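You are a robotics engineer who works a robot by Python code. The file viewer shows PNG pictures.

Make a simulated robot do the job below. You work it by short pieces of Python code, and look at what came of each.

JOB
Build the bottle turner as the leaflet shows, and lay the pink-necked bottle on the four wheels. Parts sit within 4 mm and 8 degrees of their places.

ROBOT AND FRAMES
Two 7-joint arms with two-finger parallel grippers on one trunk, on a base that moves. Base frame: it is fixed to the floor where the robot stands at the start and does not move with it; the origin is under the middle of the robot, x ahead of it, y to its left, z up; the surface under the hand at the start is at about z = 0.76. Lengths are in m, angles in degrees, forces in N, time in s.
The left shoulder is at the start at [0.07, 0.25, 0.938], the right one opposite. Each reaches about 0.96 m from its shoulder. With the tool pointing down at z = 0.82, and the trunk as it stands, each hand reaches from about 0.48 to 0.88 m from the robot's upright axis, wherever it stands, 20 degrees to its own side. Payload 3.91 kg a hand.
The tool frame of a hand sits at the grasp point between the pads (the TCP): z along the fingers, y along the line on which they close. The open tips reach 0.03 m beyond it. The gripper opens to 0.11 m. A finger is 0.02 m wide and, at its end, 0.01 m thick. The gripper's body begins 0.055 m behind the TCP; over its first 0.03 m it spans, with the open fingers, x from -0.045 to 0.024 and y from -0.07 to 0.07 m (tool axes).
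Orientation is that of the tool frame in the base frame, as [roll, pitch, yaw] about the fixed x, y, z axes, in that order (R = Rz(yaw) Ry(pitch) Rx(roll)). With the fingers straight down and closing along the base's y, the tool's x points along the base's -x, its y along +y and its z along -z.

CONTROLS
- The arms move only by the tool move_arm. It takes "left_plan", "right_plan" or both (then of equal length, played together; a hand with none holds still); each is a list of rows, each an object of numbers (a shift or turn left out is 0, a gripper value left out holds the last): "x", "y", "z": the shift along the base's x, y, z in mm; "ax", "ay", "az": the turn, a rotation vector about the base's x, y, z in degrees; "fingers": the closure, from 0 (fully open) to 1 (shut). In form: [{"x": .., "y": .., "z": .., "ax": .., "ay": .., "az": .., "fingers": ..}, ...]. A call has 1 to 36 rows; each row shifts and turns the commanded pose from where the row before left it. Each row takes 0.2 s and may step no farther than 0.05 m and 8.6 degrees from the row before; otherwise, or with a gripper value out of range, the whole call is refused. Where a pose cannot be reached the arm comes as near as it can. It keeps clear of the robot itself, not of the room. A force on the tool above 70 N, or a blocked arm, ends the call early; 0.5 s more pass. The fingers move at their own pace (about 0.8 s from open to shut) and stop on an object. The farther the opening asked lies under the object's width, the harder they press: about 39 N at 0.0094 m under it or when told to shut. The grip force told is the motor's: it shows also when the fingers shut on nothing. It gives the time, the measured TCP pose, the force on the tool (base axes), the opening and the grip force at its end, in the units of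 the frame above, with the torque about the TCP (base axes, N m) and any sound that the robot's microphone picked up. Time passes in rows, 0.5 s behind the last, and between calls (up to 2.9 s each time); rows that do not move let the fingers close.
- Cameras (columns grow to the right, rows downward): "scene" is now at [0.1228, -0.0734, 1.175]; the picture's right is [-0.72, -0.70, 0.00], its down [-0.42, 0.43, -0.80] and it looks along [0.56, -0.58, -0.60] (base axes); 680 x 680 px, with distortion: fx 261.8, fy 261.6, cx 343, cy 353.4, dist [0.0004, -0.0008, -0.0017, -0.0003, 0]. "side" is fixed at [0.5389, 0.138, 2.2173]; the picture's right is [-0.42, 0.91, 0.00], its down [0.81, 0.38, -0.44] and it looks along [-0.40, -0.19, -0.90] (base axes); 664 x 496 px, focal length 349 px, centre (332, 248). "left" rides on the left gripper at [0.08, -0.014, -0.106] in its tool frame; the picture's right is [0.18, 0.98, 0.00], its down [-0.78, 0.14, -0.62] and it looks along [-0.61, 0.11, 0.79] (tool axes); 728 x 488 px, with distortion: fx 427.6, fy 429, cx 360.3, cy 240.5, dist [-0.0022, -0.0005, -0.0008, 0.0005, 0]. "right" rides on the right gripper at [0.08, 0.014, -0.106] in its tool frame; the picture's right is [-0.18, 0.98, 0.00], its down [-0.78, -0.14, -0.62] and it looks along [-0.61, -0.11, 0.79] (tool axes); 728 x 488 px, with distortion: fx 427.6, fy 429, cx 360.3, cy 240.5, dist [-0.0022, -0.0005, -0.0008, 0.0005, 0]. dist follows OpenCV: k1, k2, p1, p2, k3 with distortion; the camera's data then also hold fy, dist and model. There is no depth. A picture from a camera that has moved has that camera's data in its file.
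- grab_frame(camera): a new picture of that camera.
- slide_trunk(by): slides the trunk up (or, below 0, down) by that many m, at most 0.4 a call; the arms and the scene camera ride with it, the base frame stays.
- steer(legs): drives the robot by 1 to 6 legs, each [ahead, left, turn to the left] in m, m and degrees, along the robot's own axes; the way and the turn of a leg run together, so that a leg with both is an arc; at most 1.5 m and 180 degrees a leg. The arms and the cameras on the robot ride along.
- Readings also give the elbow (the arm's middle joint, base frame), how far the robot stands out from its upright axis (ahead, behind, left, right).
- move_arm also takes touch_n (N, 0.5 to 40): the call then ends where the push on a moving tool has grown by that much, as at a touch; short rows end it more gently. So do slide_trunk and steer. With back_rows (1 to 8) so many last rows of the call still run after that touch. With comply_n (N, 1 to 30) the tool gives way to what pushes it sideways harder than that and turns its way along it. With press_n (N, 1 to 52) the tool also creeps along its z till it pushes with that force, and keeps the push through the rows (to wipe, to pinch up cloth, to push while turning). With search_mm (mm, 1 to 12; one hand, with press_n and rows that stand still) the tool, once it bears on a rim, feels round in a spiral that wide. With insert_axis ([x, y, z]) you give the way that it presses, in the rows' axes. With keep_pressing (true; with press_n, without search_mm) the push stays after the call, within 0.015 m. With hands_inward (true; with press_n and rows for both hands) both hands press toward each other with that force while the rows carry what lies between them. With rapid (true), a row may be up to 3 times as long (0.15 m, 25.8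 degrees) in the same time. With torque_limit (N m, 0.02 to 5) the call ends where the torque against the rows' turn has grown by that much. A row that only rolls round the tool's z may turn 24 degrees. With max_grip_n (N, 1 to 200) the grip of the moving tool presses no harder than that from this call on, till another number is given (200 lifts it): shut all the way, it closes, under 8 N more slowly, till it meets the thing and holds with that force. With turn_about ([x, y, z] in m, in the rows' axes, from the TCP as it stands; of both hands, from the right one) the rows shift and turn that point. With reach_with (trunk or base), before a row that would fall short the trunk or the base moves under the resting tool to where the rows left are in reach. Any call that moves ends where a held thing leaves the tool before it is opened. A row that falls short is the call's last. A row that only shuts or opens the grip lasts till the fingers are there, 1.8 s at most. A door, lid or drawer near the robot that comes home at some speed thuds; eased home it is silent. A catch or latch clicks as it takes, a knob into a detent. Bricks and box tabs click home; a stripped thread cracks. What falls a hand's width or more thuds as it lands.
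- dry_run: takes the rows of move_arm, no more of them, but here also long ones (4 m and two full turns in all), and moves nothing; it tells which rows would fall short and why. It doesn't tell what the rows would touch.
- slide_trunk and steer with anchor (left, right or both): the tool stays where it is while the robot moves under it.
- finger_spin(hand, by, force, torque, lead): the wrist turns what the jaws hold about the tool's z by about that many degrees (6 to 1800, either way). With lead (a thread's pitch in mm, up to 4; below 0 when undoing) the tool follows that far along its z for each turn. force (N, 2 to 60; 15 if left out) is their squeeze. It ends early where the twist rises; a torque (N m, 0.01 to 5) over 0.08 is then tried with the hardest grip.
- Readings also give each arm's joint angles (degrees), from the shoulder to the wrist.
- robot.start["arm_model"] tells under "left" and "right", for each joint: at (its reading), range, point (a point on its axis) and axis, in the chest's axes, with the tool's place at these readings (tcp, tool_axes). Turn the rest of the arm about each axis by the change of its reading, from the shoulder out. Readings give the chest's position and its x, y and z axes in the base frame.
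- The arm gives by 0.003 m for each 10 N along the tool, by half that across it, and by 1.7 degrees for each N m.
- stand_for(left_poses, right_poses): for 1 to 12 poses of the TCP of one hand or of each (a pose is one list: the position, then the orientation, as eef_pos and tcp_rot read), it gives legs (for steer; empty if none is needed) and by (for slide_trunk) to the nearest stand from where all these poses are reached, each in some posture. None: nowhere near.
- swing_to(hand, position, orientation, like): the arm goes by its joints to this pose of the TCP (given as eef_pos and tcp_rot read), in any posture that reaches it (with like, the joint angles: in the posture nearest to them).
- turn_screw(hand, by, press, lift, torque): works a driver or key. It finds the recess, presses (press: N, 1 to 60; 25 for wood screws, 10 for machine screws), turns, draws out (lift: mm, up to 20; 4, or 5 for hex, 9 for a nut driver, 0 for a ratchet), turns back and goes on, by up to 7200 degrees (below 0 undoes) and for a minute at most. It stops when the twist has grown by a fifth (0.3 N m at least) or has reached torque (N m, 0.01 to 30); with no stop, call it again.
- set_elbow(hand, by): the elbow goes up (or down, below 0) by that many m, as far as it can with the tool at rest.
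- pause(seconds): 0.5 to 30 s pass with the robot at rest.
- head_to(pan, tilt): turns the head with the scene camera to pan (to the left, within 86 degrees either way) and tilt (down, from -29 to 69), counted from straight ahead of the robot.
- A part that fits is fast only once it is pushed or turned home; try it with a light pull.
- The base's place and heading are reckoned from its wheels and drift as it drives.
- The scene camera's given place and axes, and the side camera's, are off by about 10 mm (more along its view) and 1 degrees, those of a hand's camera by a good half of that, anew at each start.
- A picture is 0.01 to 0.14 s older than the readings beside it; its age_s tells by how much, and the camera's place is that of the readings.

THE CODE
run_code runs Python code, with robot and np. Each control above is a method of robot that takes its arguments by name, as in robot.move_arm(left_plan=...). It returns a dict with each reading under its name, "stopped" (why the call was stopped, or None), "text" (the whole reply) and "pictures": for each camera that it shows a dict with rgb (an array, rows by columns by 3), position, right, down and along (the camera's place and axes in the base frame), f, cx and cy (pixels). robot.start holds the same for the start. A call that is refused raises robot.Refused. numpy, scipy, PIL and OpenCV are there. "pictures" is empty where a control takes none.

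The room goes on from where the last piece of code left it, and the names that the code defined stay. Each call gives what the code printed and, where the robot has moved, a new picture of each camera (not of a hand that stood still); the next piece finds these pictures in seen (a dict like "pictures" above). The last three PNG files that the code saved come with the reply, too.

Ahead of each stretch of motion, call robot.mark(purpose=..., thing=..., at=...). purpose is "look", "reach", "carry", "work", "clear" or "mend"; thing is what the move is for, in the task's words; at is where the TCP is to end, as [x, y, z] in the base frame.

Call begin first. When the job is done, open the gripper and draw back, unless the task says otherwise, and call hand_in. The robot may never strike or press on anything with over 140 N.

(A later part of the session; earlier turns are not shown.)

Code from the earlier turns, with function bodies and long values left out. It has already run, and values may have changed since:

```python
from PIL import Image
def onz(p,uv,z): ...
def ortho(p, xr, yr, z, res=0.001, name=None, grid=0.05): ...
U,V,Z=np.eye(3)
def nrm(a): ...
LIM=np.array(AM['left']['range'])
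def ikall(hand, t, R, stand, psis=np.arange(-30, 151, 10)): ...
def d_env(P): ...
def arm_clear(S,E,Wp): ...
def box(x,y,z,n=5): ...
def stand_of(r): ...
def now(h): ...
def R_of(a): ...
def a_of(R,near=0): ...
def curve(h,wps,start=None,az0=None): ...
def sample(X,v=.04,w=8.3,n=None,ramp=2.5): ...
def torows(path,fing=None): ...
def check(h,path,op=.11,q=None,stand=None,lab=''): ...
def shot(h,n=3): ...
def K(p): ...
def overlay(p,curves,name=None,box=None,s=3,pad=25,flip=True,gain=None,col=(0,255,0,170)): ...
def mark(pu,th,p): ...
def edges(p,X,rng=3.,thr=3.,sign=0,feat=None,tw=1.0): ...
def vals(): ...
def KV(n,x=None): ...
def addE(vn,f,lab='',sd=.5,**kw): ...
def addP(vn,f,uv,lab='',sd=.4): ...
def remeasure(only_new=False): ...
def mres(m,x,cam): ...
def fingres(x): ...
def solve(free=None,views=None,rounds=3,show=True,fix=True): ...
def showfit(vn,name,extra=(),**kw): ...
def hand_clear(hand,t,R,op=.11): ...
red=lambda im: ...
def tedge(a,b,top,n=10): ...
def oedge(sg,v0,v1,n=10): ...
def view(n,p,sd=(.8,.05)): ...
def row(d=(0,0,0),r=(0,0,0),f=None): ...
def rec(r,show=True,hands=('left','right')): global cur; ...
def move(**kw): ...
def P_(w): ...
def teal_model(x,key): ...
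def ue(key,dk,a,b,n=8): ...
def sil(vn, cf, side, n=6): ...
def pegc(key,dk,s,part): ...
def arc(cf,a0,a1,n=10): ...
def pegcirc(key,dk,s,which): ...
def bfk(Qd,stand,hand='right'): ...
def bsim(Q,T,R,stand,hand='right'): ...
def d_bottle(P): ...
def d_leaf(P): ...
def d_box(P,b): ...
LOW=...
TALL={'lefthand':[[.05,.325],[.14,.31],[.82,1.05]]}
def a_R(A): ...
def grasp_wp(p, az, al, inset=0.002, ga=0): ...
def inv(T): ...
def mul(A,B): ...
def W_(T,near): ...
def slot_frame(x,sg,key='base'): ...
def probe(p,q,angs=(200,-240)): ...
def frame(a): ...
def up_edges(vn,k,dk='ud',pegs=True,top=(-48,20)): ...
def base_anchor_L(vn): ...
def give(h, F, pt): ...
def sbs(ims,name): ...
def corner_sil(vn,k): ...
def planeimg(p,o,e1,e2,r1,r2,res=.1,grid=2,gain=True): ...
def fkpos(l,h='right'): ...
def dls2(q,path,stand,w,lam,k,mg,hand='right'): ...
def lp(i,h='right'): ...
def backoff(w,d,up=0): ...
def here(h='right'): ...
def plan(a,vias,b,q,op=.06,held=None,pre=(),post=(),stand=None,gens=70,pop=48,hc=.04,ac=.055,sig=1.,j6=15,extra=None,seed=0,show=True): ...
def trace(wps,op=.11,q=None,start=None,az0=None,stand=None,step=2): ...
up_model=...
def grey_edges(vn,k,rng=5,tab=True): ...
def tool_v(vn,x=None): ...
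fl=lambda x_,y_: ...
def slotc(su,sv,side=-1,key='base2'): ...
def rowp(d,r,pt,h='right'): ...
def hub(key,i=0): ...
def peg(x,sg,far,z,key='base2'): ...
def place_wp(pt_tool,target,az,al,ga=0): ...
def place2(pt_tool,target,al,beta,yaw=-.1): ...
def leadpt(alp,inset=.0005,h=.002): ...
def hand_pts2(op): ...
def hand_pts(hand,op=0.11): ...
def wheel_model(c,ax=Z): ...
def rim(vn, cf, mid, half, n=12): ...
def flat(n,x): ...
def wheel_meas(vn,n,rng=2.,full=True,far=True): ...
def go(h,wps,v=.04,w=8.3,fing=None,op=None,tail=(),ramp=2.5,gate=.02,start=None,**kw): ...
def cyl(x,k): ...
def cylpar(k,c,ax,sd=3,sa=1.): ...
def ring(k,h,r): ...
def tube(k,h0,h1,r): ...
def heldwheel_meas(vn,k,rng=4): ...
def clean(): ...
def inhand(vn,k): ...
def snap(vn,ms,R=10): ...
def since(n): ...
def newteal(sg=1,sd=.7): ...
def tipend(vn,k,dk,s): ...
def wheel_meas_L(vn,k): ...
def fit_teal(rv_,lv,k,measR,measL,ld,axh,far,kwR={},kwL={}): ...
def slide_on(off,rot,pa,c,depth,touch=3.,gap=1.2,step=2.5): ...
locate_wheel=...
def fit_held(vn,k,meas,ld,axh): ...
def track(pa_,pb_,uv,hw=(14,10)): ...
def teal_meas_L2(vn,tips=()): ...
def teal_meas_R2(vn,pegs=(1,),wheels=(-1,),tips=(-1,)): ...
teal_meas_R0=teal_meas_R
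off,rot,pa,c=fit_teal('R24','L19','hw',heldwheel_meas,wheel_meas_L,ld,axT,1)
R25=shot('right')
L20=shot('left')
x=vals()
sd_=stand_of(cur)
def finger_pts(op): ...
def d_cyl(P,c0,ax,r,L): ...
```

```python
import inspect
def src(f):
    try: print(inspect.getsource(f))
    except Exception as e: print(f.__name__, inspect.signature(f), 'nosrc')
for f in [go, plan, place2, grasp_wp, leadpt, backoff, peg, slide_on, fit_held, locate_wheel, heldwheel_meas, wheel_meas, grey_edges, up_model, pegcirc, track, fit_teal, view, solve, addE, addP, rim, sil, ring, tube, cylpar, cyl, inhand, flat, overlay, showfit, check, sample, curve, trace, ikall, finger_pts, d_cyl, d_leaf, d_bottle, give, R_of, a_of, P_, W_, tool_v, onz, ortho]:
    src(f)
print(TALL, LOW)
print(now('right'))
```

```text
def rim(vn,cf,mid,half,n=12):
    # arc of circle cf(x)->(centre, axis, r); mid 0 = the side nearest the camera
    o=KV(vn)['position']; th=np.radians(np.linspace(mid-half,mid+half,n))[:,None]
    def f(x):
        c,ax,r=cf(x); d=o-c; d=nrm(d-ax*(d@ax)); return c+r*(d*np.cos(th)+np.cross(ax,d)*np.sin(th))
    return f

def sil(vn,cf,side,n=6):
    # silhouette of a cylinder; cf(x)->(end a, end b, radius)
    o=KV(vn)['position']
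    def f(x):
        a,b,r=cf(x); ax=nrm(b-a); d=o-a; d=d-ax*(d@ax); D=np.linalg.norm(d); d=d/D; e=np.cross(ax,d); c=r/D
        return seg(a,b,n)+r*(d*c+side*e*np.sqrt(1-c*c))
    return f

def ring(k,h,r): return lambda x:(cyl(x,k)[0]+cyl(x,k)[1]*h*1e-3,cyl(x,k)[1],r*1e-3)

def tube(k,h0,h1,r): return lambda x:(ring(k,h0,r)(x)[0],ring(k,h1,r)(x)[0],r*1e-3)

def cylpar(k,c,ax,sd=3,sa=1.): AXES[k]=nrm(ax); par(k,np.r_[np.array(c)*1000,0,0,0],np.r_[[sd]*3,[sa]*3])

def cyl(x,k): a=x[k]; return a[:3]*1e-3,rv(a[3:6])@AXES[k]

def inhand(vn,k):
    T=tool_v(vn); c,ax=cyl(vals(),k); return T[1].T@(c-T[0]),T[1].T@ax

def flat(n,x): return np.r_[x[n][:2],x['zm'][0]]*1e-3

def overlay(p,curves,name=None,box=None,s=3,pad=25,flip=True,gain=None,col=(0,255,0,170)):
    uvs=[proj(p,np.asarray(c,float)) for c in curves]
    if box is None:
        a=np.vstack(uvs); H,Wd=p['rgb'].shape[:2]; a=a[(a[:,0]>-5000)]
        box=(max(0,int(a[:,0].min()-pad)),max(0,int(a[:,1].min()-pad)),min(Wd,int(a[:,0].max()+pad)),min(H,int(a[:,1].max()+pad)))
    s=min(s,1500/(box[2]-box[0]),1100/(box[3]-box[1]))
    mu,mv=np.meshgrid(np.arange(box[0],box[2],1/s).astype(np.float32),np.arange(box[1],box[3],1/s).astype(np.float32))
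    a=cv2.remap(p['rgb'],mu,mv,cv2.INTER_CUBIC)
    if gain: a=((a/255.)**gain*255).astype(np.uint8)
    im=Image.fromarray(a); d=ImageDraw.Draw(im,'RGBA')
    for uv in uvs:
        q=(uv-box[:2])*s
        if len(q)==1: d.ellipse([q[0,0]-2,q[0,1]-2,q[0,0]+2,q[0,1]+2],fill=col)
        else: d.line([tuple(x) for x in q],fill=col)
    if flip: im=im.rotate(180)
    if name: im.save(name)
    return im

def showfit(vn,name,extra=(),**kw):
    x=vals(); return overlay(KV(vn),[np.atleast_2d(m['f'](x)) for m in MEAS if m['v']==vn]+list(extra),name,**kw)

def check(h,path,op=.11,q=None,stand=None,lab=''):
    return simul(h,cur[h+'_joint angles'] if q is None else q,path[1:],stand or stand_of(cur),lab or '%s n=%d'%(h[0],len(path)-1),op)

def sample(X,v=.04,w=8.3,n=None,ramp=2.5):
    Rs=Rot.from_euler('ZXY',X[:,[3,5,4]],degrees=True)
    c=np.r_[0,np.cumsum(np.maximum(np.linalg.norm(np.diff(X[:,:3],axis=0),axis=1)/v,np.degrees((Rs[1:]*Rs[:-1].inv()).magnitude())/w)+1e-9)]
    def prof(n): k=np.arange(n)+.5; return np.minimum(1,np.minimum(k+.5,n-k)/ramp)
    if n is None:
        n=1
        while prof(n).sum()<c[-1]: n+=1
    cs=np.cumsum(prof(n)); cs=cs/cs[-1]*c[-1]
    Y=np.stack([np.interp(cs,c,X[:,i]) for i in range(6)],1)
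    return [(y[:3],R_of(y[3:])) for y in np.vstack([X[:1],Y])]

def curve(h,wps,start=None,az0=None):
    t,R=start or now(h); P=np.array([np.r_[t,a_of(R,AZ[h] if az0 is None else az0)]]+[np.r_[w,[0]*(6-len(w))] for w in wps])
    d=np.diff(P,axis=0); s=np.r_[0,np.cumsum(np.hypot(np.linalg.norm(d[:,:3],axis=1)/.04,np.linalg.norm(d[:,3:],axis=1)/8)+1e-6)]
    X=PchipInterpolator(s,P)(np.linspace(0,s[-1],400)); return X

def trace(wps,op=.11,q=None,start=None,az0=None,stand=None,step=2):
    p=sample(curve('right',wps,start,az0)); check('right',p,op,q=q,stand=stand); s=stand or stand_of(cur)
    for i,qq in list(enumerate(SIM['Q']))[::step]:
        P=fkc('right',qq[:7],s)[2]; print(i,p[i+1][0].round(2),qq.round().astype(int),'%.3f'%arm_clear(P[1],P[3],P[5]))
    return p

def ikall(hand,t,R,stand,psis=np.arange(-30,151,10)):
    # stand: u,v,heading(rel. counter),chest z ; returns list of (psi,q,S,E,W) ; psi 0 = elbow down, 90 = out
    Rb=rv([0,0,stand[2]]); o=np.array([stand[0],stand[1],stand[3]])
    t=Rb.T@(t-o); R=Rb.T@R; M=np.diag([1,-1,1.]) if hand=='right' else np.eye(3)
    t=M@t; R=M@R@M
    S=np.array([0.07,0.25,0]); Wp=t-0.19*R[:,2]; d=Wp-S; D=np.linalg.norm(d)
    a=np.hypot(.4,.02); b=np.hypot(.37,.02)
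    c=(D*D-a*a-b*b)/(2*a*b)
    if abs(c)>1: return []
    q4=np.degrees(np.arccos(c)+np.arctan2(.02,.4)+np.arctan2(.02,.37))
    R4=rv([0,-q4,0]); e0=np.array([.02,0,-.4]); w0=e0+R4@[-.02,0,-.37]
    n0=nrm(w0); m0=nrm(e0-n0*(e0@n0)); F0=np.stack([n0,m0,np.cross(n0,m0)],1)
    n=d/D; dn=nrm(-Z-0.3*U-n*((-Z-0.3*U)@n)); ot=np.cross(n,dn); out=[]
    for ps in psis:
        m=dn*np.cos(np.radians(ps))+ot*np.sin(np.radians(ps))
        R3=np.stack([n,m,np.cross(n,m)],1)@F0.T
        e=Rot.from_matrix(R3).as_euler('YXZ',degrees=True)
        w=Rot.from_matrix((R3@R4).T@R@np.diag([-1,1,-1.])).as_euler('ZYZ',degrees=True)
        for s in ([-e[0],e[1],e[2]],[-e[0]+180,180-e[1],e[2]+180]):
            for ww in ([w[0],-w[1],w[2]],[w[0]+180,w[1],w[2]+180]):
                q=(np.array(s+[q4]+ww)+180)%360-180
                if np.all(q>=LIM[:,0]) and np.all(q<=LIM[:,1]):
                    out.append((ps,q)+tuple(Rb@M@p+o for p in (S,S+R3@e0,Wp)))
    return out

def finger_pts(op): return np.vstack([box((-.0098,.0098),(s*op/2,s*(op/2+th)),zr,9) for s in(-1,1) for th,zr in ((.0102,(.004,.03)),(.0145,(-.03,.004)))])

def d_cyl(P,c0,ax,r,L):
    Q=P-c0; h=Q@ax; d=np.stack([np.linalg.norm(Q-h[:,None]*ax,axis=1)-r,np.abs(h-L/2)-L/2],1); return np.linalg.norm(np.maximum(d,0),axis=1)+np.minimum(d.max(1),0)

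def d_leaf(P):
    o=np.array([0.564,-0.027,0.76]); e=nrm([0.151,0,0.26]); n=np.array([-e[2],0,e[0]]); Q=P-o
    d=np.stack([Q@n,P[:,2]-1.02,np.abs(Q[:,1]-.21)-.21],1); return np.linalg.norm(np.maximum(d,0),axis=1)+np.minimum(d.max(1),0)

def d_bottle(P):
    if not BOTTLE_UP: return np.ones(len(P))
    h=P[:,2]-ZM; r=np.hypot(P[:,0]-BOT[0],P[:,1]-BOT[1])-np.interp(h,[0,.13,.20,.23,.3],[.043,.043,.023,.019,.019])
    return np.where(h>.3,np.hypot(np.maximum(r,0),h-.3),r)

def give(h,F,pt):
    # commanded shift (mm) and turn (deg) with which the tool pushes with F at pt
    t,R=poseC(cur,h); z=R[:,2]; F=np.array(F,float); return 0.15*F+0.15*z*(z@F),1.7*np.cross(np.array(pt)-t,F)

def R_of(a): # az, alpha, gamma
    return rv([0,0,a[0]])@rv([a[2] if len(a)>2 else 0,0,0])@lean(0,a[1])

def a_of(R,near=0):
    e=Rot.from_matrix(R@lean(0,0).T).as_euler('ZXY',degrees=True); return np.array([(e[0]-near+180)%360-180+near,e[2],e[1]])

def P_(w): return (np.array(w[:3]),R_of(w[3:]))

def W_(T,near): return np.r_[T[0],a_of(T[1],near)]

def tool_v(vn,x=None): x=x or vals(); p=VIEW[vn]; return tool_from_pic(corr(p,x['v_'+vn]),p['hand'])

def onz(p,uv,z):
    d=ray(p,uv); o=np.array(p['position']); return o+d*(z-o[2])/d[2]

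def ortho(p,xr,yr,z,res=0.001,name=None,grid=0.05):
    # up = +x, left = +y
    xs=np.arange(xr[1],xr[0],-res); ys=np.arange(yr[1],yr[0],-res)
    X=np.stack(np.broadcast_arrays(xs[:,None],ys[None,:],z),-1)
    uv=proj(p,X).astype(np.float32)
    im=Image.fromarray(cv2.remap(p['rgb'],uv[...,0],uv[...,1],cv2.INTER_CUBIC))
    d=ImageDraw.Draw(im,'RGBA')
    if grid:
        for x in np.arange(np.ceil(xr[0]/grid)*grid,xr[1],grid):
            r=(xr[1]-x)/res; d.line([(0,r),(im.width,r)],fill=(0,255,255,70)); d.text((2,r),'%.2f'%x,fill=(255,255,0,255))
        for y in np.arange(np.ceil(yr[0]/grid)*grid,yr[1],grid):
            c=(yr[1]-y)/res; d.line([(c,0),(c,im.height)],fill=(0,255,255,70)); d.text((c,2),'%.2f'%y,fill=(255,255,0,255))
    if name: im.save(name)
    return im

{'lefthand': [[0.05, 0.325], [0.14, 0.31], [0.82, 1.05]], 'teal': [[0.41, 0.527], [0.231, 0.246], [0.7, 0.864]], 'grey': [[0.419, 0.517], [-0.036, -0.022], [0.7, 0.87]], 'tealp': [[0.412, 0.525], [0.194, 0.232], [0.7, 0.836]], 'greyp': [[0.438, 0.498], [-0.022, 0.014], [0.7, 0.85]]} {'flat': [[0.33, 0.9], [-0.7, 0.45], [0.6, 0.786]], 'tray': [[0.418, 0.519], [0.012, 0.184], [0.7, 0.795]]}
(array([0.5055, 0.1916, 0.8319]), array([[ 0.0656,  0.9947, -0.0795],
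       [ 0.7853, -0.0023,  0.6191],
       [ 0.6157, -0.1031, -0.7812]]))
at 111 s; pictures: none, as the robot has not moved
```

```python
ps={c:robot.grab_frame(camera=c) for c in ['scene','side','left','right']}
print(ps['scene'].keys())
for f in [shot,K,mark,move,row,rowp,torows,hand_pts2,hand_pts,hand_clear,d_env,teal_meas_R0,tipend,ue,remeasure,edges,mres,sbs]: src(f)
def rgb(r,c): return r['pictures'][c]['rgb'] if 'pictures' in r else r['rgb']
Image.fromarray(rgb(ps['scene'],'scene')).resize((1200,1200),Image.LANCZOS).save('a.png')
Image.fromarray(rgb(ps['right'],'right')).rotate(180).resize((1456,976),Image.LANCZOS).save('b.png')
Image.fromarray(rgb(ps['left'],'left')).rotate(180).resize((1456,976),Image.LANCZOS).save('c.png')
```

```text
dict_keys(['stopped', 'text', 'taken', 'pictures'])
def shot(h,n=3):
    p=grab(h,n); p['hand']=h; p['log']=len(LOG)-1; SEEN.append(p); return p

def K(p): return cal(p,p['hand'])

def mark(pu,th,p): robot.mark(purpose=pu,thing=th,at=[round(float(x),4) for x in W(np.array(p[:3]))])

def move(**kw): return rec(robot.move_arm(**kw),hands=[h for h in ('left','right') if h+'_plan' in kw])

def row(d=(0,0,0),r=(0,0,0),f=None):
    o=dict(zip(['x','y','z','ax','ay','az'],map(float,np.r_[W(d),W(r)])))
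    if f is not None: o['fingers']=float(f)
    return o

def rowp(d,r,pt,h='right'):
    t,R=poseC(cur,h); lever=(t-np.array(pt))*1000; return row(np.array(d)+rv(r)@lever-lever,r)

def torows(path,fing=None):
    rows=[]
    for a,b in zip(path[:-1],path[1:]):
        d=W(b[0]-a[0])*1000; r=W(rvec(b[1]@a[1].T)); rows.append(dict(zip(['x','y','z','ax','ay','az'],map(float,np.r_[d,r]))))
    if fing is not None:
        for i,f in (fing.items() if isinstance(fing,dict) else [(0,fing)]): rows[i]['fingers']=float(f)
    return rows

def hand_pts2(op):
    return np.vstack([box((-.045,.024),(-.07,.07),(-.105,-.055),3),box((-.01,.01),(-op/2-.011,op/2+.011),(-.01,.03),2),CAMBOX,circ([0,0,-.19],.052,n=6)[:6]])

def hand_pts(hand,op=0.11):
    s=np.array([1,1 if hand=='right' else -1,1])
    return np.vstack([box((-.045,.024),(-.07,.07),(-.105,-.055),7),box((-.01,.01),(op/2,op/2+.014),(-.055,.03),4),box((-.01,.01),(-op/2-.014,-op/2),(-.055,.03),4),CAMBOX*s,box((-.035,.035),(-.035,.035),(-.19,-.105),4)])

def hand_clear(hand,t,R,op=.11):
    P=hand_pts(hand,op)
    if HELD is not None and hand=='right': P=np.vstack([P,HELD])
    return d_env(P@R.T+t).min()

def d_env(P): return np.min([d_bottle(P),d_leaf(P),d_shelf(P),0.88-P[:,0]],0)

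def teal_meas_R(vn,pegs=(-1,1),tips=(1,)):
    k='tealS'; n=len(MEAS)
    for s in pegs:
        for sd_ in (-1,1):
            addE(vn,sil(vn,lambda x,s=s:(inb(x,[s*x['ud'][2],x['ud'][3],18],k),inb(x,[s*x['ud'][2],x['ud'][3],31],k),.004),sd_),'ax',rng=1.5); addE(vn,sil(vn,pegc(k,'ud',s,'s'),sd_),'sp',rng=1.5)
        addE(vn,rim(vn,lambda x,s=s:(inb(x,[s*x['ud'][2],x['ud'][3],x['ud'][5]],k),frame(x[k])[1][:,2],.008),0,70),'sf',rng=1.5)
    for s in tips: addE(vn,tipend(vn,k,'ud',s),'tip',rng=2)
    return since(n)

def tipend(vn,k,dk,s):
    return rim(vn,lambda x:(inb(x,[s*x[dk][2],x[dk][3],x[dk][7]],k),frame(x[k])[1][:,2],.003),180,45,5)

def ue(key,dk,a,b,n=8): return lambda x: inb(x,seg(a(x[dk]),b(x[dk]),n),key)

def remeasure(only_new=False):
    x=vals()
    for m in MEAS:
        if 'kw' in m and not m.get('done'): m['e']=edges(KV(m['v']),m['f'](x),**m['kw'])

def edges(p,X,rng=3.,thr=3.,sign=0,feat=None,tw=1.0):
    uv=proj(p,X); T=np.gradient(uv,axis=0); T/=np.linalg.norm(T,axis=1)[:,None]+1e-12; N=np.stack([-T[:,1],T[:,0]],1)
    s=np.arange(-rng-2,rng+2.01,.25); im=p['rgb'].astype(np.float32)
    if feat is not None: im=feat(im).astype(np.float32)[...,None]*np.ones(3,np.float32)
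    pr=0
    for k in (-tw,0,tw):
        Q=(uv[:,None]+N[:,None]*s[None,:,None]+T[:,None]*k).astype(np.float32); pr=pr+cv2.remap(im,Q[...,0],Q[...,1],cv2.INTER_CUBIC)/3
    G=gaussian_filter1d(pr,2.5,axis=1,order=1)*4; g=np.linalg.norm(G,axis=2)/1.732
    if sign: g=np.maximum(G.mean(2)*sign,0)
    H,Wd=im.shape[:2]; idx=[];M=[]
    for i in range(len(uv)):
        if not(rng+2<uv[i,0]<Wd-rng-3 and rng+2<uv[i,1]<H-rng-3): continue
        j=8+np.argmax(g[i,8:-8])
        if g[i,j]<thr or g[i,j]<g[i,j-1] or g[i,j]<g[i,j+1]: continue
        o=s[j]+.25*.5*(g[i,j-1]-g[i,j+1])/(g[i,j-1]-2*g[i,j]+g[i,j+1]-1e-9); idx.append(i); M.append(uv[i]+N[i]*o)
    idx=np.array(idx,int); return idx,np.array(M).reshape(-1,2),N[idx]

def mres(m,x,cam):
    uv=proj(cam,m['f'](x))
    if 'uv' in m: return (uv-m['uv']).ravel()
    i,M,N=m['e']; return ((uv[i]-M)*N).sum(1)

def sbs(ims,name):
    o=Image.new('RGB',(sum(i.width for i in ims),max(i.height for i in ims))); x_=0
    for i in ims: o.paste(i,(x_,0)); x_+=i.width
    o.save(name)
at 111 s; pictures: a.png, b.png, c.png
```

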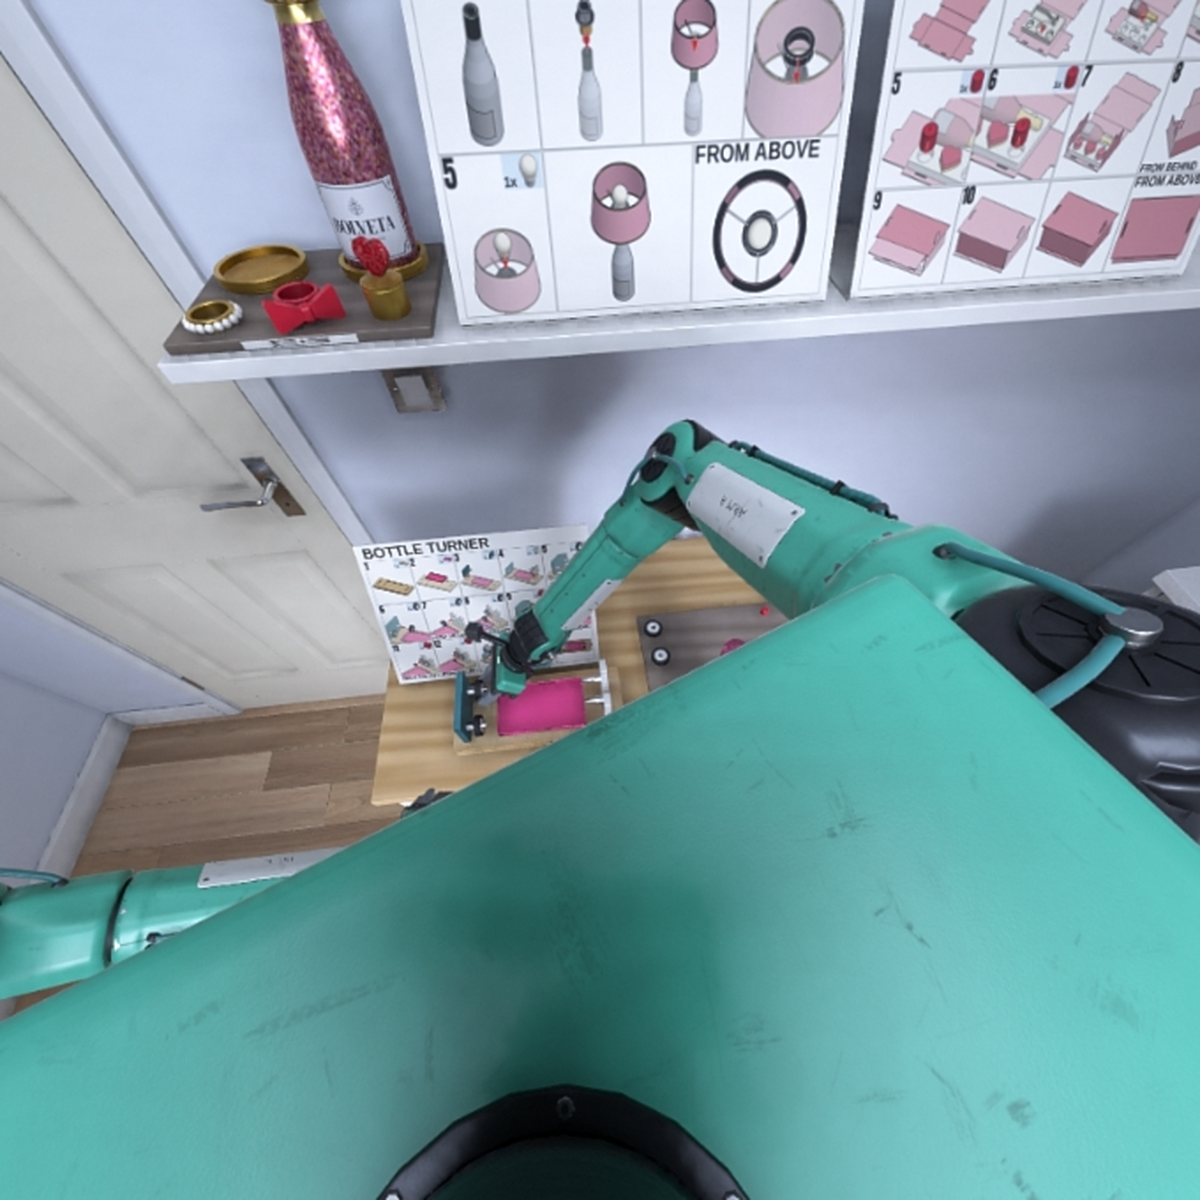

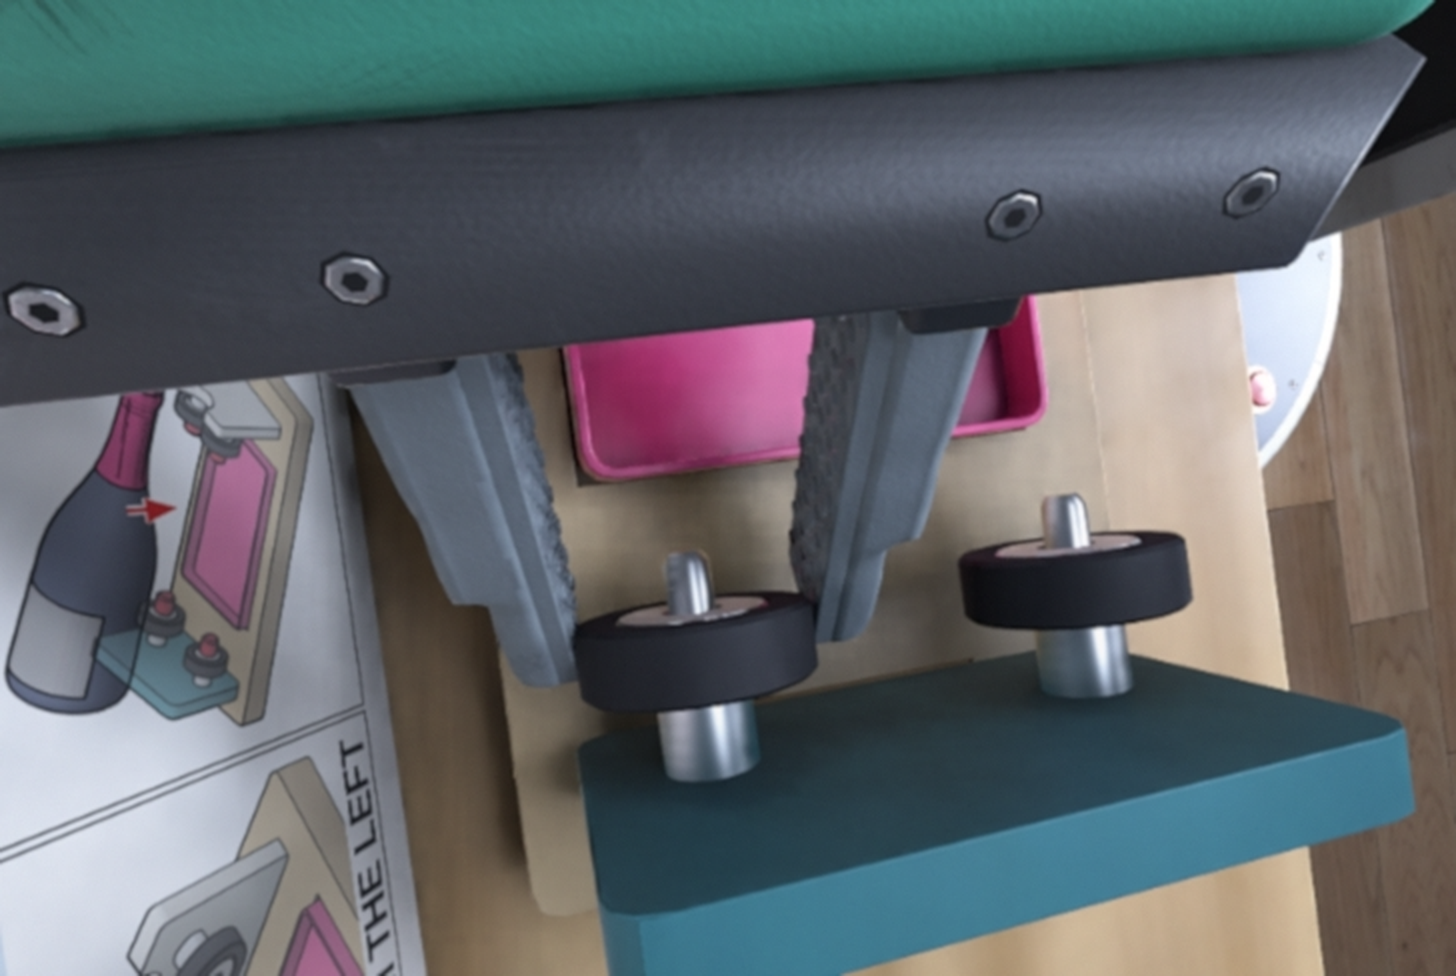

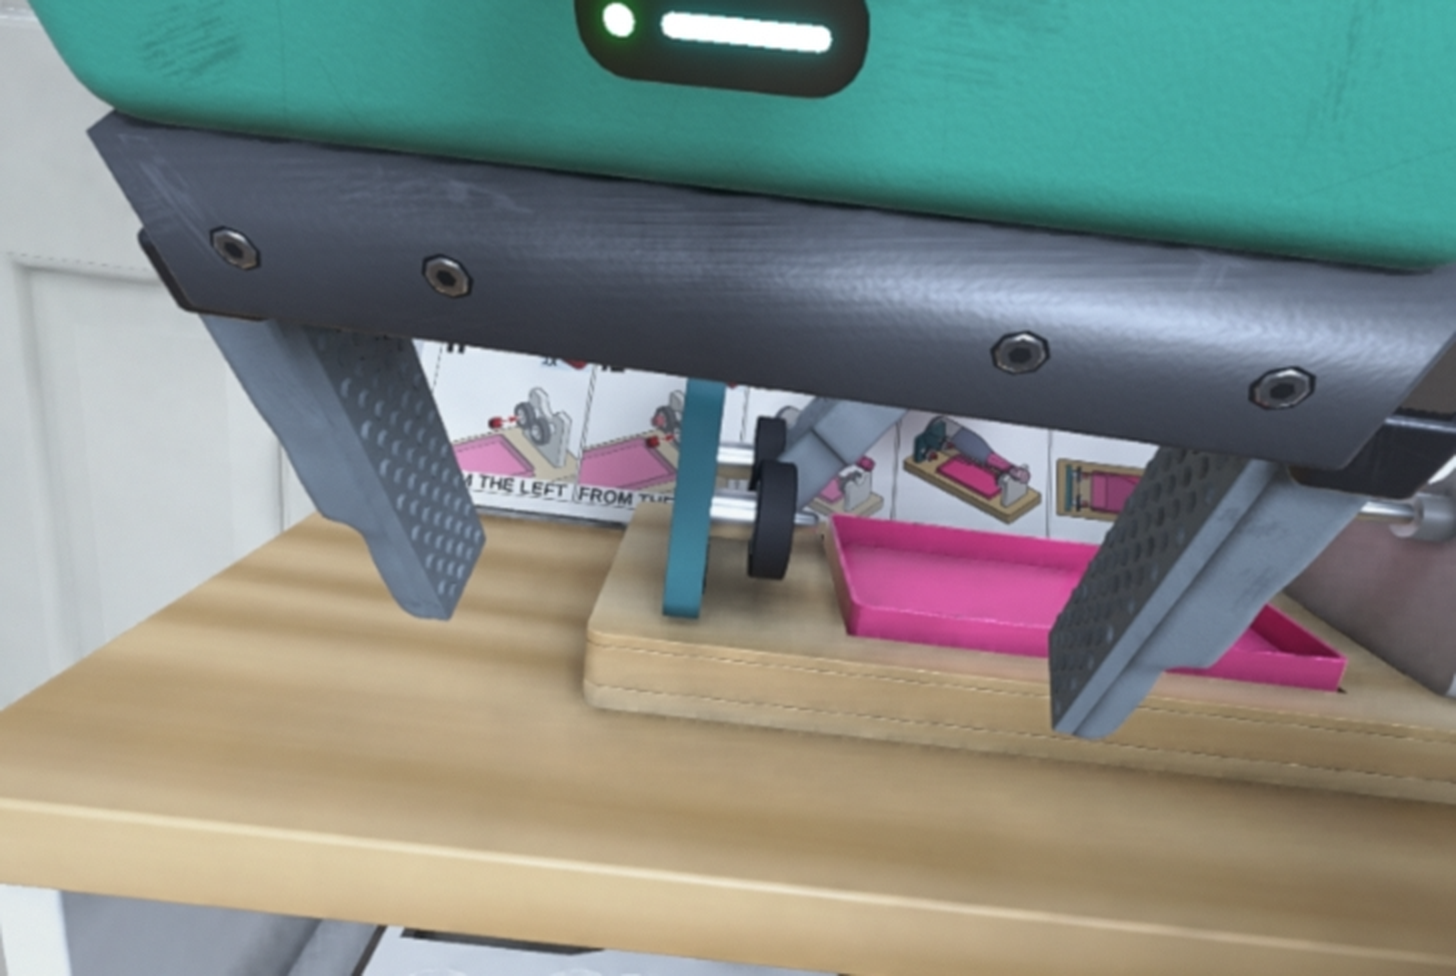

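```python
x=vals(); a=here(); q=cur['right_joint angles']; print(a,q,LIM.T, x['gd'],x['wd'],x['zm']); st=stand_of(cur); print(st)
for az,al in [(-90,45),(-70,45),(-110,45),(-90,40),(-70,40)]:
    G=grasp_wp(flat('W1',x)+Z*.0022,az,al,inset=.0005)
    print(az,al,G.round(3),'hand %.3f'%hand_clear('right',*P_(G),.056))
    for ps,qq,S,E,Wp in ikall('right',*P_(G),st,psis=[70,90,110,130]):
        print('    ',ps,qq.round(),'%.3f'%arm_clear(S,E,Wp),E.round(2))
for al in (-45,-50):
    ld=leadpt(90+al); Pp=place2(ld,peg(x,-1,1,13.4),al,0); print(al,ld,Pp.round(3))
    for ps,qq,S,E,Wp in ikall('right',*P_(Pp),st,psis=[70,90,110,130]):
        print('    ',ps,qq.round(),'%.3f'%arm_clear(S,E,Wp),E.round(2),Wp.round(2))
    P=hand_pts('right',.04)@P_(Pp)[1].T+Pp[:3]; print({k:round(float(d_box(P,v).min()),3) for k,v in {**TALL,**LOW}.items()})
```

```text
[  0.5055   0.1916   0.8319 -90.1344  38.2402  -5.9162] [69.2, 11.8, -137.8, 71.9, -119.6, -3.2, 27.8] [[ -66.  -23. -147.    2. -164. -115. -172.]
 [ 170.  147.  147.  144.  164.  115.  172.]] [48.0287 84.6695 21.9844 56.796   8.     13.4     4.0649 35.6452] [12.8899  4.3    19.9901 11.6148 -0.025 ] [770.]
[np.float64(0.005409611418844515), np.float64(0.0034808194864294584), np.float64(21.1), np.float64(1.4393)]
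-90 45 [  0.623  -0.166   0.8   -90.     45.      0.   ] hand 0.099
     70 [ 17.  43. -44.  58. 113. -49.  78.] 0.084 [ 0.35 -0.42  1.16]
     70 [  17.   43.  -44.   58.  -67.   49. -102.] 0.084 [ 0.35 -0.42  1.16]
     90 [ 28.  49. -69.  58. 136. -40.  70.] 0.098 [ 0.39 -0.42  1.2 ]
     90 [  28.   49.  -69.   58.  -44.   40. -110.] 0.098 [ 0.39 -0.42  1.2 ]
     110 [  42.   50.  -98.   58.  -15.   35. -124.] 0.108 [ 0.44 -0.41  1.23]
     130 [  55.   46. -125.   58. -164.  -36.   38.] 0.113 [ 0.48 -0.38  1.26]
     130 [  55.   46. -125.   58.   16.   36. -142.] 0.113 [ 0.48 -0.38  1.26]
-70 45 [  0.628  -0.165   0.8   -70.     45.      0.   ] hand 0.097
     70 [ 27.  39. -50.  46. 111. -66.  63.] 0.074 [ 0.39 -0.37  1.16]
     70 [  27.   39.  -50.   46.  -69.   66. -117.] 0.074 [ 0.39 -0.37  1.16]
     90 [ 35.  43. -74.  46. 132. -59.  58.] 0.093 [ 0.42 -0.38  1.19]
     90 [  35.   43.  -74.   46.  -48.   59. -122.] 0.093 [ 0.42 -0.38  1.19]
     110 [ 45.  43. -99.  46. 155. -54.  50.] 0.106 [ 0.45 -0.37  1.22]
     110 [  45.   43.  -99.   46.  -25.   54. -130.] 0.106 [ 0.45 -0.37  1.22]
     130 [  55.   40. -124.   46.   -1.   52. -139.] 0.114 [ 0.48 -0.34  1.25]
-110 45 [   0.618   -0.165    0.8   -110.      45.       0.   ] hand 0.065
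     70 [  8.  45. -40.  69. 108. -30.  98.] 0.070 [ 0.31 -0.44  1.15]
     70 [  8.  45. -40.  69. -72.  30. -82.] 0.070 [ 0.31 -0.44  1.15]
     90 [ 21.  52. -66.  69. 138. -20.  83.] 0.082 [ 0.37 -0.45  1.2 ]
     90 [ 21.  52. -66.  69. -42.  20. -97.] 0.082 [ 0.37 -0.45  1.2 ]
     110 [  39.   53.  -97.   69.    8.   17. -133.] 0.087 [ 0.42 -0.44  1.24]
     130 [  55.   49. -127.   69. -127.  -23.   17.] 0.087 [ 0.47 -0.4   1.27]
     130 [  55.   49. -127.   69.   53.   23. -163.] 0.087 [ 0.47 -0.4   1.27]
-90 40 [  0.623  -0.163   0.801 -90.     40.      0.   ] hand 0.099
     70 [ 17.  44. -44.  62. 104. -47.  87.] 0.080 [ 0.35 -0.42  1.16]
     70 [ 17.  44. -44.  62. -76.  47. -93.] 0.080 [ 0.35 -0.42  1.16]
     90 [ 29.  49. -70.  62. 126. -37.  80.] 0.096 [ 0.4  -0.43  1.2 ]
     90 [  29.   49.  -70.   62.  -54.   37. -100.] 0.096 [ 0.4  -0.43  1.2 ]
     110 [  44.   50. -100.   62.  156.  -31.   65.] 0.106 [ 0.44 -0.41  1.24]
     110 [  44.   50. -100.   62.  -24.   31. -115.] 0.106 [ 0.44 -0.41  1.24]
     130 [  58.   46. -127.   62.   11.   29. -136.] 0.112 [ 0.48 -0.38  1.28]
-70 40 [  0.628  -0.163   0.801 -70.     40.      0.   ] hand 0.096
     70 [ 25.  41. -49.  51. 105. -62.  69.] 0.076 [ 0.39 -0.38  1.16]
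     70 [  25.   41.  -49.   51.  -75.   62. -111.] 0.076 [ 0.39 -0.38  1.16]
     90 [ 35.  45. -74.  51. 125. -54.  65.] 0.095 [ 0.42 -0.39  1.2 ]
     90 [  35.   45.  -74.   51.  -55.   54. -115.] 0.095 [ 0.42 -0.39  1.2 ]
     110 [  47.   45. -101.   51.  149.  -48.   56.] 0.111 [ 0.46 -0.38  1.23]
     110 [  47.   45. -101.   51.  -31.   48. -124.] 0.111 [ 0.46 -0.38  1.23]
     130 [  57.   42. -126.   51.   -6.   45. -135.] 0.115 [ 0.49 -0.35  1.26]
-45 [-0.0107  0.      0.0315] [  0.49    0.02    0.856 -90.1   -45.      0.   ]
     70 [  39.   13.  -81.   68.   36. -114.  170.] 0.002 [ 0.42 -0.18  1.13] [0.49 0.15 0.99]
     70 [  39.   13.  -81.   68. -144.  114.  -10.] 0.002 [ 0.42 -0.18  1.13] [0.49 0.15 0.99]
     90 [  50.   13. -100.   68. -124.  105.   -1.] 0.061 [ 0.46 -0.16  1.18] [0.49 0.15 0.99]
     110 [  60.    9. -119.   68. -107.   95.    4.] 0.122 [ 0.49 -0.13  1.23] [0.49 0.15 0.99]
     130 [  69.    3. -137.   68.  -91.   84.    6.] 0.095 [ 0.51 -0.08  1.28] [0.49 0.15 0.99]
{'lefthand': 0.099, 'teal': 0.043, 'grey': 0.014, 'tealp': 0.029, 'greyp': -0.013, 'flat': 0.042, 'tray': 0.033}
-50 [-0.0105  0.      0.0316] [  0.49    0.021   0.854 -90.1   -50.      0.   ]
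     90 [  49.   10. -100.   63. -125.  109.   -3.] 0.060 [ 0.46 -0.14  1.18] [0.49 0.17 0.98]
     110 [  59.    7. -119.   63. -107.   99.    2.] 0.114 [ 0.48 -0.11  1.22] [0.49 0.17 0.98]
     130 [  66.    0. -137.   63.  -90.   89.    4.] 0.110 [ 0.49 -0.06  1.27] [0.49 0.17 0.98]
{'lefthand': 0.098, 'teal': 0.041, 'grey': 0.014, 'tealp': 0.012, 'greyp': -0.014, 'flat': 0.041, 'tray': 0.033}
at 111 s; pictures: none, as the robot has not moved
```

```python
TALL['greyp']=[[0.438,0.498],[-0.022,0.014],[0.7,0.85]]
ALG=48
for az in (-90,-75):
    G=grasp_wp(flat('W1',x)+Z*.0022,az,ALG,inset=.0005); H=backoff(G,.02,.03)
    wps,qe=plan(a,[[.52,.10,.91,-88,25,0],[.57,-.08,.935,-80,30,0]],H,q,op=.056,pre=[backoff(a,.03,.008)],j6=20,gens=60)
    p=trace(wps,op=.056)
    globals()['wps%d'%-az]=wps
```

```text
len 15.8 bend 0.2 bottle 0.072 leaf 0.029 {} arm [0.068 0.065 0.061] err 0.000 dq 9 j3min -137
   end [  33.   55.  -78.   65.  -32.   40. -114.] sw 98
   end [  34.   55.  -79.   65.  -31.   39. -115.] sw 99
   end [  32.   55.  -76.   65.  -34.   40. -114.] sw 97
cost 16.2
[[   0.508    0.173    0.863  -90.134   38.24    -5.916]
 [   0.5      0.129    0.885 -100.173   33.29    -1.244]
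 [   0.527    0.03     0.933 -100.478   25.539   -8.231]
 [   0.623   -0.182    0.843  -90.      48.       0.   ]]
r n=14   [  33   55  -78   65  -32   39 -114] sw 98 arm 0.065 hand 0.035@0 err 0.000
0 [0.51 0.18 0.85] [  70   15 -135   75 -120   -1   26  129] 0.069
2 [0.5  0.14 0.88] [  58   30 -110   90 -139   24   27  102] 0.070
4 [0.51 0.08 0.92] [  67   38 -116   99 -125   27   22  108] 0.075
6 [0.54 0.   0.93] [  75   45 -125  100 -105   22    4  115] 0.073
8 [ 0.56 -0.07  0.92] [  73   53 -125   96  -79   18  -32  116] 0.085
10 [ 0.6  -0.13  0.89] [  51   60 -100   84  -52   25  -79  106] 0.099
12 [ 0.62 -0.18  0.85] [  34   56  -80   68  -34   37 -111   99] 0.124
len 16.7 bend 0.2 bottle 0.081 leaf 0.029 {} arm [0.068 0.062 0.065] err 0.000 dq 9 j3min -137
   end [  41.   51.  -86.   55.  -33.   54. -122.] sw 101
   end [  42.   51.  -88.   55.  -32.   53. -123.] sw 102
   end [  40.   51.  -84.   55.  -35.   54. -122.] sw 99
cost 17.1
[[  0.508   0.173   0.863 -90.134  38.24   -5.916]
 [  0.501   0.122   0.89  -99.89   31.76    0.351]
 [  0.529   0.016   0.928 -97.506  23.804  -7.351]
 [  0.631  -0.181   0.843 -75.     48.      0.   ]]
r n=14   [  41   51  -86   55  -33   54 -122] sw 101 arm 0.063 hand 0.035@0 err 0.000
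0 [0.51 0.18 0.85] [  70   15 -135   75 -120   -1   26  129] 0.069
2 [0.5  0.14 0.88] [  59   30 -111   90 -138   24   27  103] 0.076
4 [0.51 0.07 0.91] [  67   38 -116   99 -128   29   22  108] 0.076
6 [ 0.54 -0.    0.93] [  76   44 -127   99 -102   23   -2  117] 0.070
8 [ 0.57 -0.07  0.92] [  72   52 -123   94  -76   23  -41  115] 0.088
10 [ 0.6  -0.14  0.89] [  54   57 -102   80  -50   34  -88  106] 0.115
12 [ 0.63 -0.18  0.85] [  42   52  -87   59  -34   51 -119  102] 0.133
at 111 s; pictures: none, as the robot has not moved
```

```python
G=grasp_wp(flat('W1',x)+Z*.0022,-90,ALG,inset=.0005); H=backoff(G,.02,.03)
mark('clear','wheel on the far teal axle',wps90[0]); r=move(right_plan=[row(f=.49)]); HELD=None
mark('reach','third wheel',G); r=go('right',wps90)
R26=shot('right'); view('R26',R26,(2.5,.2)); L21=shot('left'); view('L21',L21,(2.5,.2))
locate_wheel('R26','W1')
Image.fromarray(R26['rgb']).rotate(180).resize((1456,976),Image.LANCZOS).save('b.png')
```

```text
t 111.2 stop None
  right [0.5063 0.1913 0.8337] q [  69   12 -138   72 -120   -3   28] sw 131 F [0.  0.2 0.2] T [-0.03 -0.    0.02] op 0.0556 0.1
  {'stopped': None, 'text': "clock: 111.2\nleft_eef_pos: [0.3517, 0.107, 0.8606]\nleft_tcp_rot: [-179.9, 35.4, 151.0]\nleft_ft_force: [0.4, 1.1, 0.1]\nleft_mean force: [-0.26, 0.04, -0.1]\nleft_torque: [0.0, 0.0, 0.02]\nleft_opening: 0.1101\nleft_grip_force: 0.0\nleft_joint angles: [51.3, 34.4, -125.4, 111.3, -11.6, -58.5, 98.8]\nleft_elbow: [0.3244, 0.4619, 1.2208]\nright_eef_pos: [0.5412, -0.0038, 0.8337]\nright_tcp_rot: [-172.3, -37.9, 63.9]\nright_ft_force: [-0.4, -0.2, -1.3]\nright_mean force: [0.1, 0.22, 0.18]\nright_torque: [-0.03, 0.01, 0.02]\nright_opening: 0.0556\nright_grip_force: 0.1\nright_joint angles: [69.3, 11.7, -138.0, 71.9, -119.5, -3.3, 27.9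]\nright_elbow: [0.4351, -0.3168, 1.2859]\nright joints allow a turn about the tool's z of: [160.0, -240.0]\ntrunk travel left (down, up): [-0.874, 0.066]\nrobot x, y, heading: [-0.0016, 0.0031, -0.1]\nstands out: [0.593, 0.29, 0.546, 0.403]\nchest position: [0.0062, 0.0011, 1.4393]\nchest axes: [[1.0, 0.0, -0.0035], [0.0, 1.0, -0.0004], [0.0035, 0.0004, 1.0]]\nhead pan, tilt: [-28.0, 58.0]", 'clock': 111.2, 'left_eef_pos': [0.3517, 0.107, 0.8606], 'left_tcp_rot': [-179.9, 35.4, 151.0], 'left_ft_force': [0.4, 1.1, 0.1], 'left_torque': [0.0, 0.0, 0.02], 'left_opening': 0.1101, 'left_grip_force': 0.0, 'left_joint angles': [51.3, 34.4, -125.4, 111.3, -11.6, -58.5, 98.8], 'left_elbow': [0.3244, 0.4619, 1.2208], 'right_eef_pos': [0.5412, -0.0038, 0.8337], 'right_tcp_rot': [-172.3, -37.9, 63.9], 'right_ft_force': [-0.4, -0.2, -1.3], 'right_torque': [-0.03, 0.01, 0.02], 'right_opening': 0.0556, 'right_grip_force': 0.1, 'right_joint angles': [69.3, 11.7, -138.0, 71.9, -119.5, -3.3, 27.9], 'right_elbow': [0.4351, -0.3168, 1.2859], 'trunk travel left (down, up)': [-0.874, 0.066], 'robot x, y, heading': [-0.0016, 0.0031, -0.1], 'stands out': [0.593, 0.29, 0.546, 0.403], 'chest position': [0.0062, 0.0011, 1.4393], 'chest axes': [[1.0, 0.0, -0.0035], [0.0, 1.0, -0.0004], [0.0035, 0.0004, 1.0]], 'head pan, tilt': [-28.0, 58.0], 'pictures': {}}
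r n=14   [  33   55  -78   65  -32   39 -114] sw 98 arm 0.065 hand 0.035@0 err 0.000
t 115.2 stop None
  right [ 0.6235 -0.1829  0.8438] q [  32   55  -76   66  -34   39 -113] sw 96 F [-0.1  0.5 -0.3] T [ 0.02 -0.02  0.02] op 0.0556 0.1
  {'stopped': None, 'text': "clock: 115.2\nleft_eef_pos: [0.3525, 0.1076, 0.862]\nleft_tcp_rot: [180.0, 35.3, 151.0]\nleft_ft_force: [0.4, -0.2, -0.5]\nleft_torque: [0.0, 0.0, 0.01]\nleft_opening: 0.1101\nleft_grip_force: 0.1\nleft_joint angles: [51.4, 34.3, -125.4, 111.2, -11.5, -58.4, 98.8]\nleft_elbow: [0.3244, 0.4619, 1.2208]\nright_eef_pos: [0.5159, -0.3951, 0.8438]\nright_tcp_rot: [180.0, -48.0, 68.6]\nright_ft_force: [0.1, 0.5, -0.3]\nright_torque: [0.01, -0.02, 0.02]\nright_opening: 0.0556\nright_grip_force: 0.1\nright_joint angles: [32.1, 55.2, -76.1, 65.7, -34.1, 39.4, -112.8]\nright_elbow: [0.2021, -0.5682, 1.2355]\nright joints allow a turn about the tool's z of: [320.0, -70.0]\ntrunk travel left (down, up): [-0.874, 0.066]\nrobot x, y, heading: [-0.0016, 0.0031, -0.1]\nstands out: [0.563, 0.29, 0.544, 0.643]\nchest position: [0.0044, -0.0016, 1.4381]\nchest axes: [[1.0, 0.0, -0.0029], [0.0, 1.0, 0.0009], [0.0029, -0.0009, 1.0]]\nhead pan, tilt: [-28.0, 58.0]", 'clock': 115.2, 'left_eef_pos': [0.3525, 0.1076, 0.862], 'left_tcp_rot': [180.0, 35.3, 151.0], 'left_ft_force': [0.4, -0.2, -0.5], 'left_torque': [0.0, 0.0, 0.01], 'left_opening': 0.1101, 'left_grip_force': 0.1, 'left_joint angles': [51.4, 34.3, -125.4, 111.2, -11.5, -58.4, 98.8], 'left_elbow': [0.3244, 0.4619, 1.2208], 'right_eef_pos': [0.5159, -0.3951, 0.8438], 'right_tcp_rot': [180.0, -48.0, 68.6], 'right_ft_force': [0.1, 0.5, -0.3], 'right_torque': [0.01, -0.02, 0.02], 'right_opening': 0.0556, 'right_grip_force': 0.1, 'right_joint angles': [32.1, 55.2, -76.1, 65.7,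 -34.1, 39.4, -112.8], 'right_elbow': [0.2021, -0.5682, 1.2355], 'trunk travel left (down, up)': [-0.874, 0.066], 'robot x, y, heading': [-0.0016, 0.0031, -0.1], 'stands out': [0.563, 0.29, 0.544, 0.643], 'chest position': [0.0044, -0.0016, 1.4381], 'chest axes': [[1.0, 0.0, -0.0029], [0.0, 1.0, 0.0009], [0.0029, -0.0009, 1.0]], 'head pan, tilt': [-28.0, 58.0], 'pictures': {}}
  at [ 0.6257 -0.1825  0.8443] [-90.36  48.06   0.11] off mm [ 2.2 -0.3  1.7]
v_R26 [-1.36 -0.84  0.36  0.   -0.06  0.01] +- 
R26:W1hub[16] 0.2/0.2; R26:W1top[12] -0.2/0.3; R26:W1bot[10] -0.3/0.3; R26:W1s[4] -0.3/0.0; R26:W1s[4] 0.2/0.1
at 115 s; pictures: scene, right, side, a.png, b.png
```

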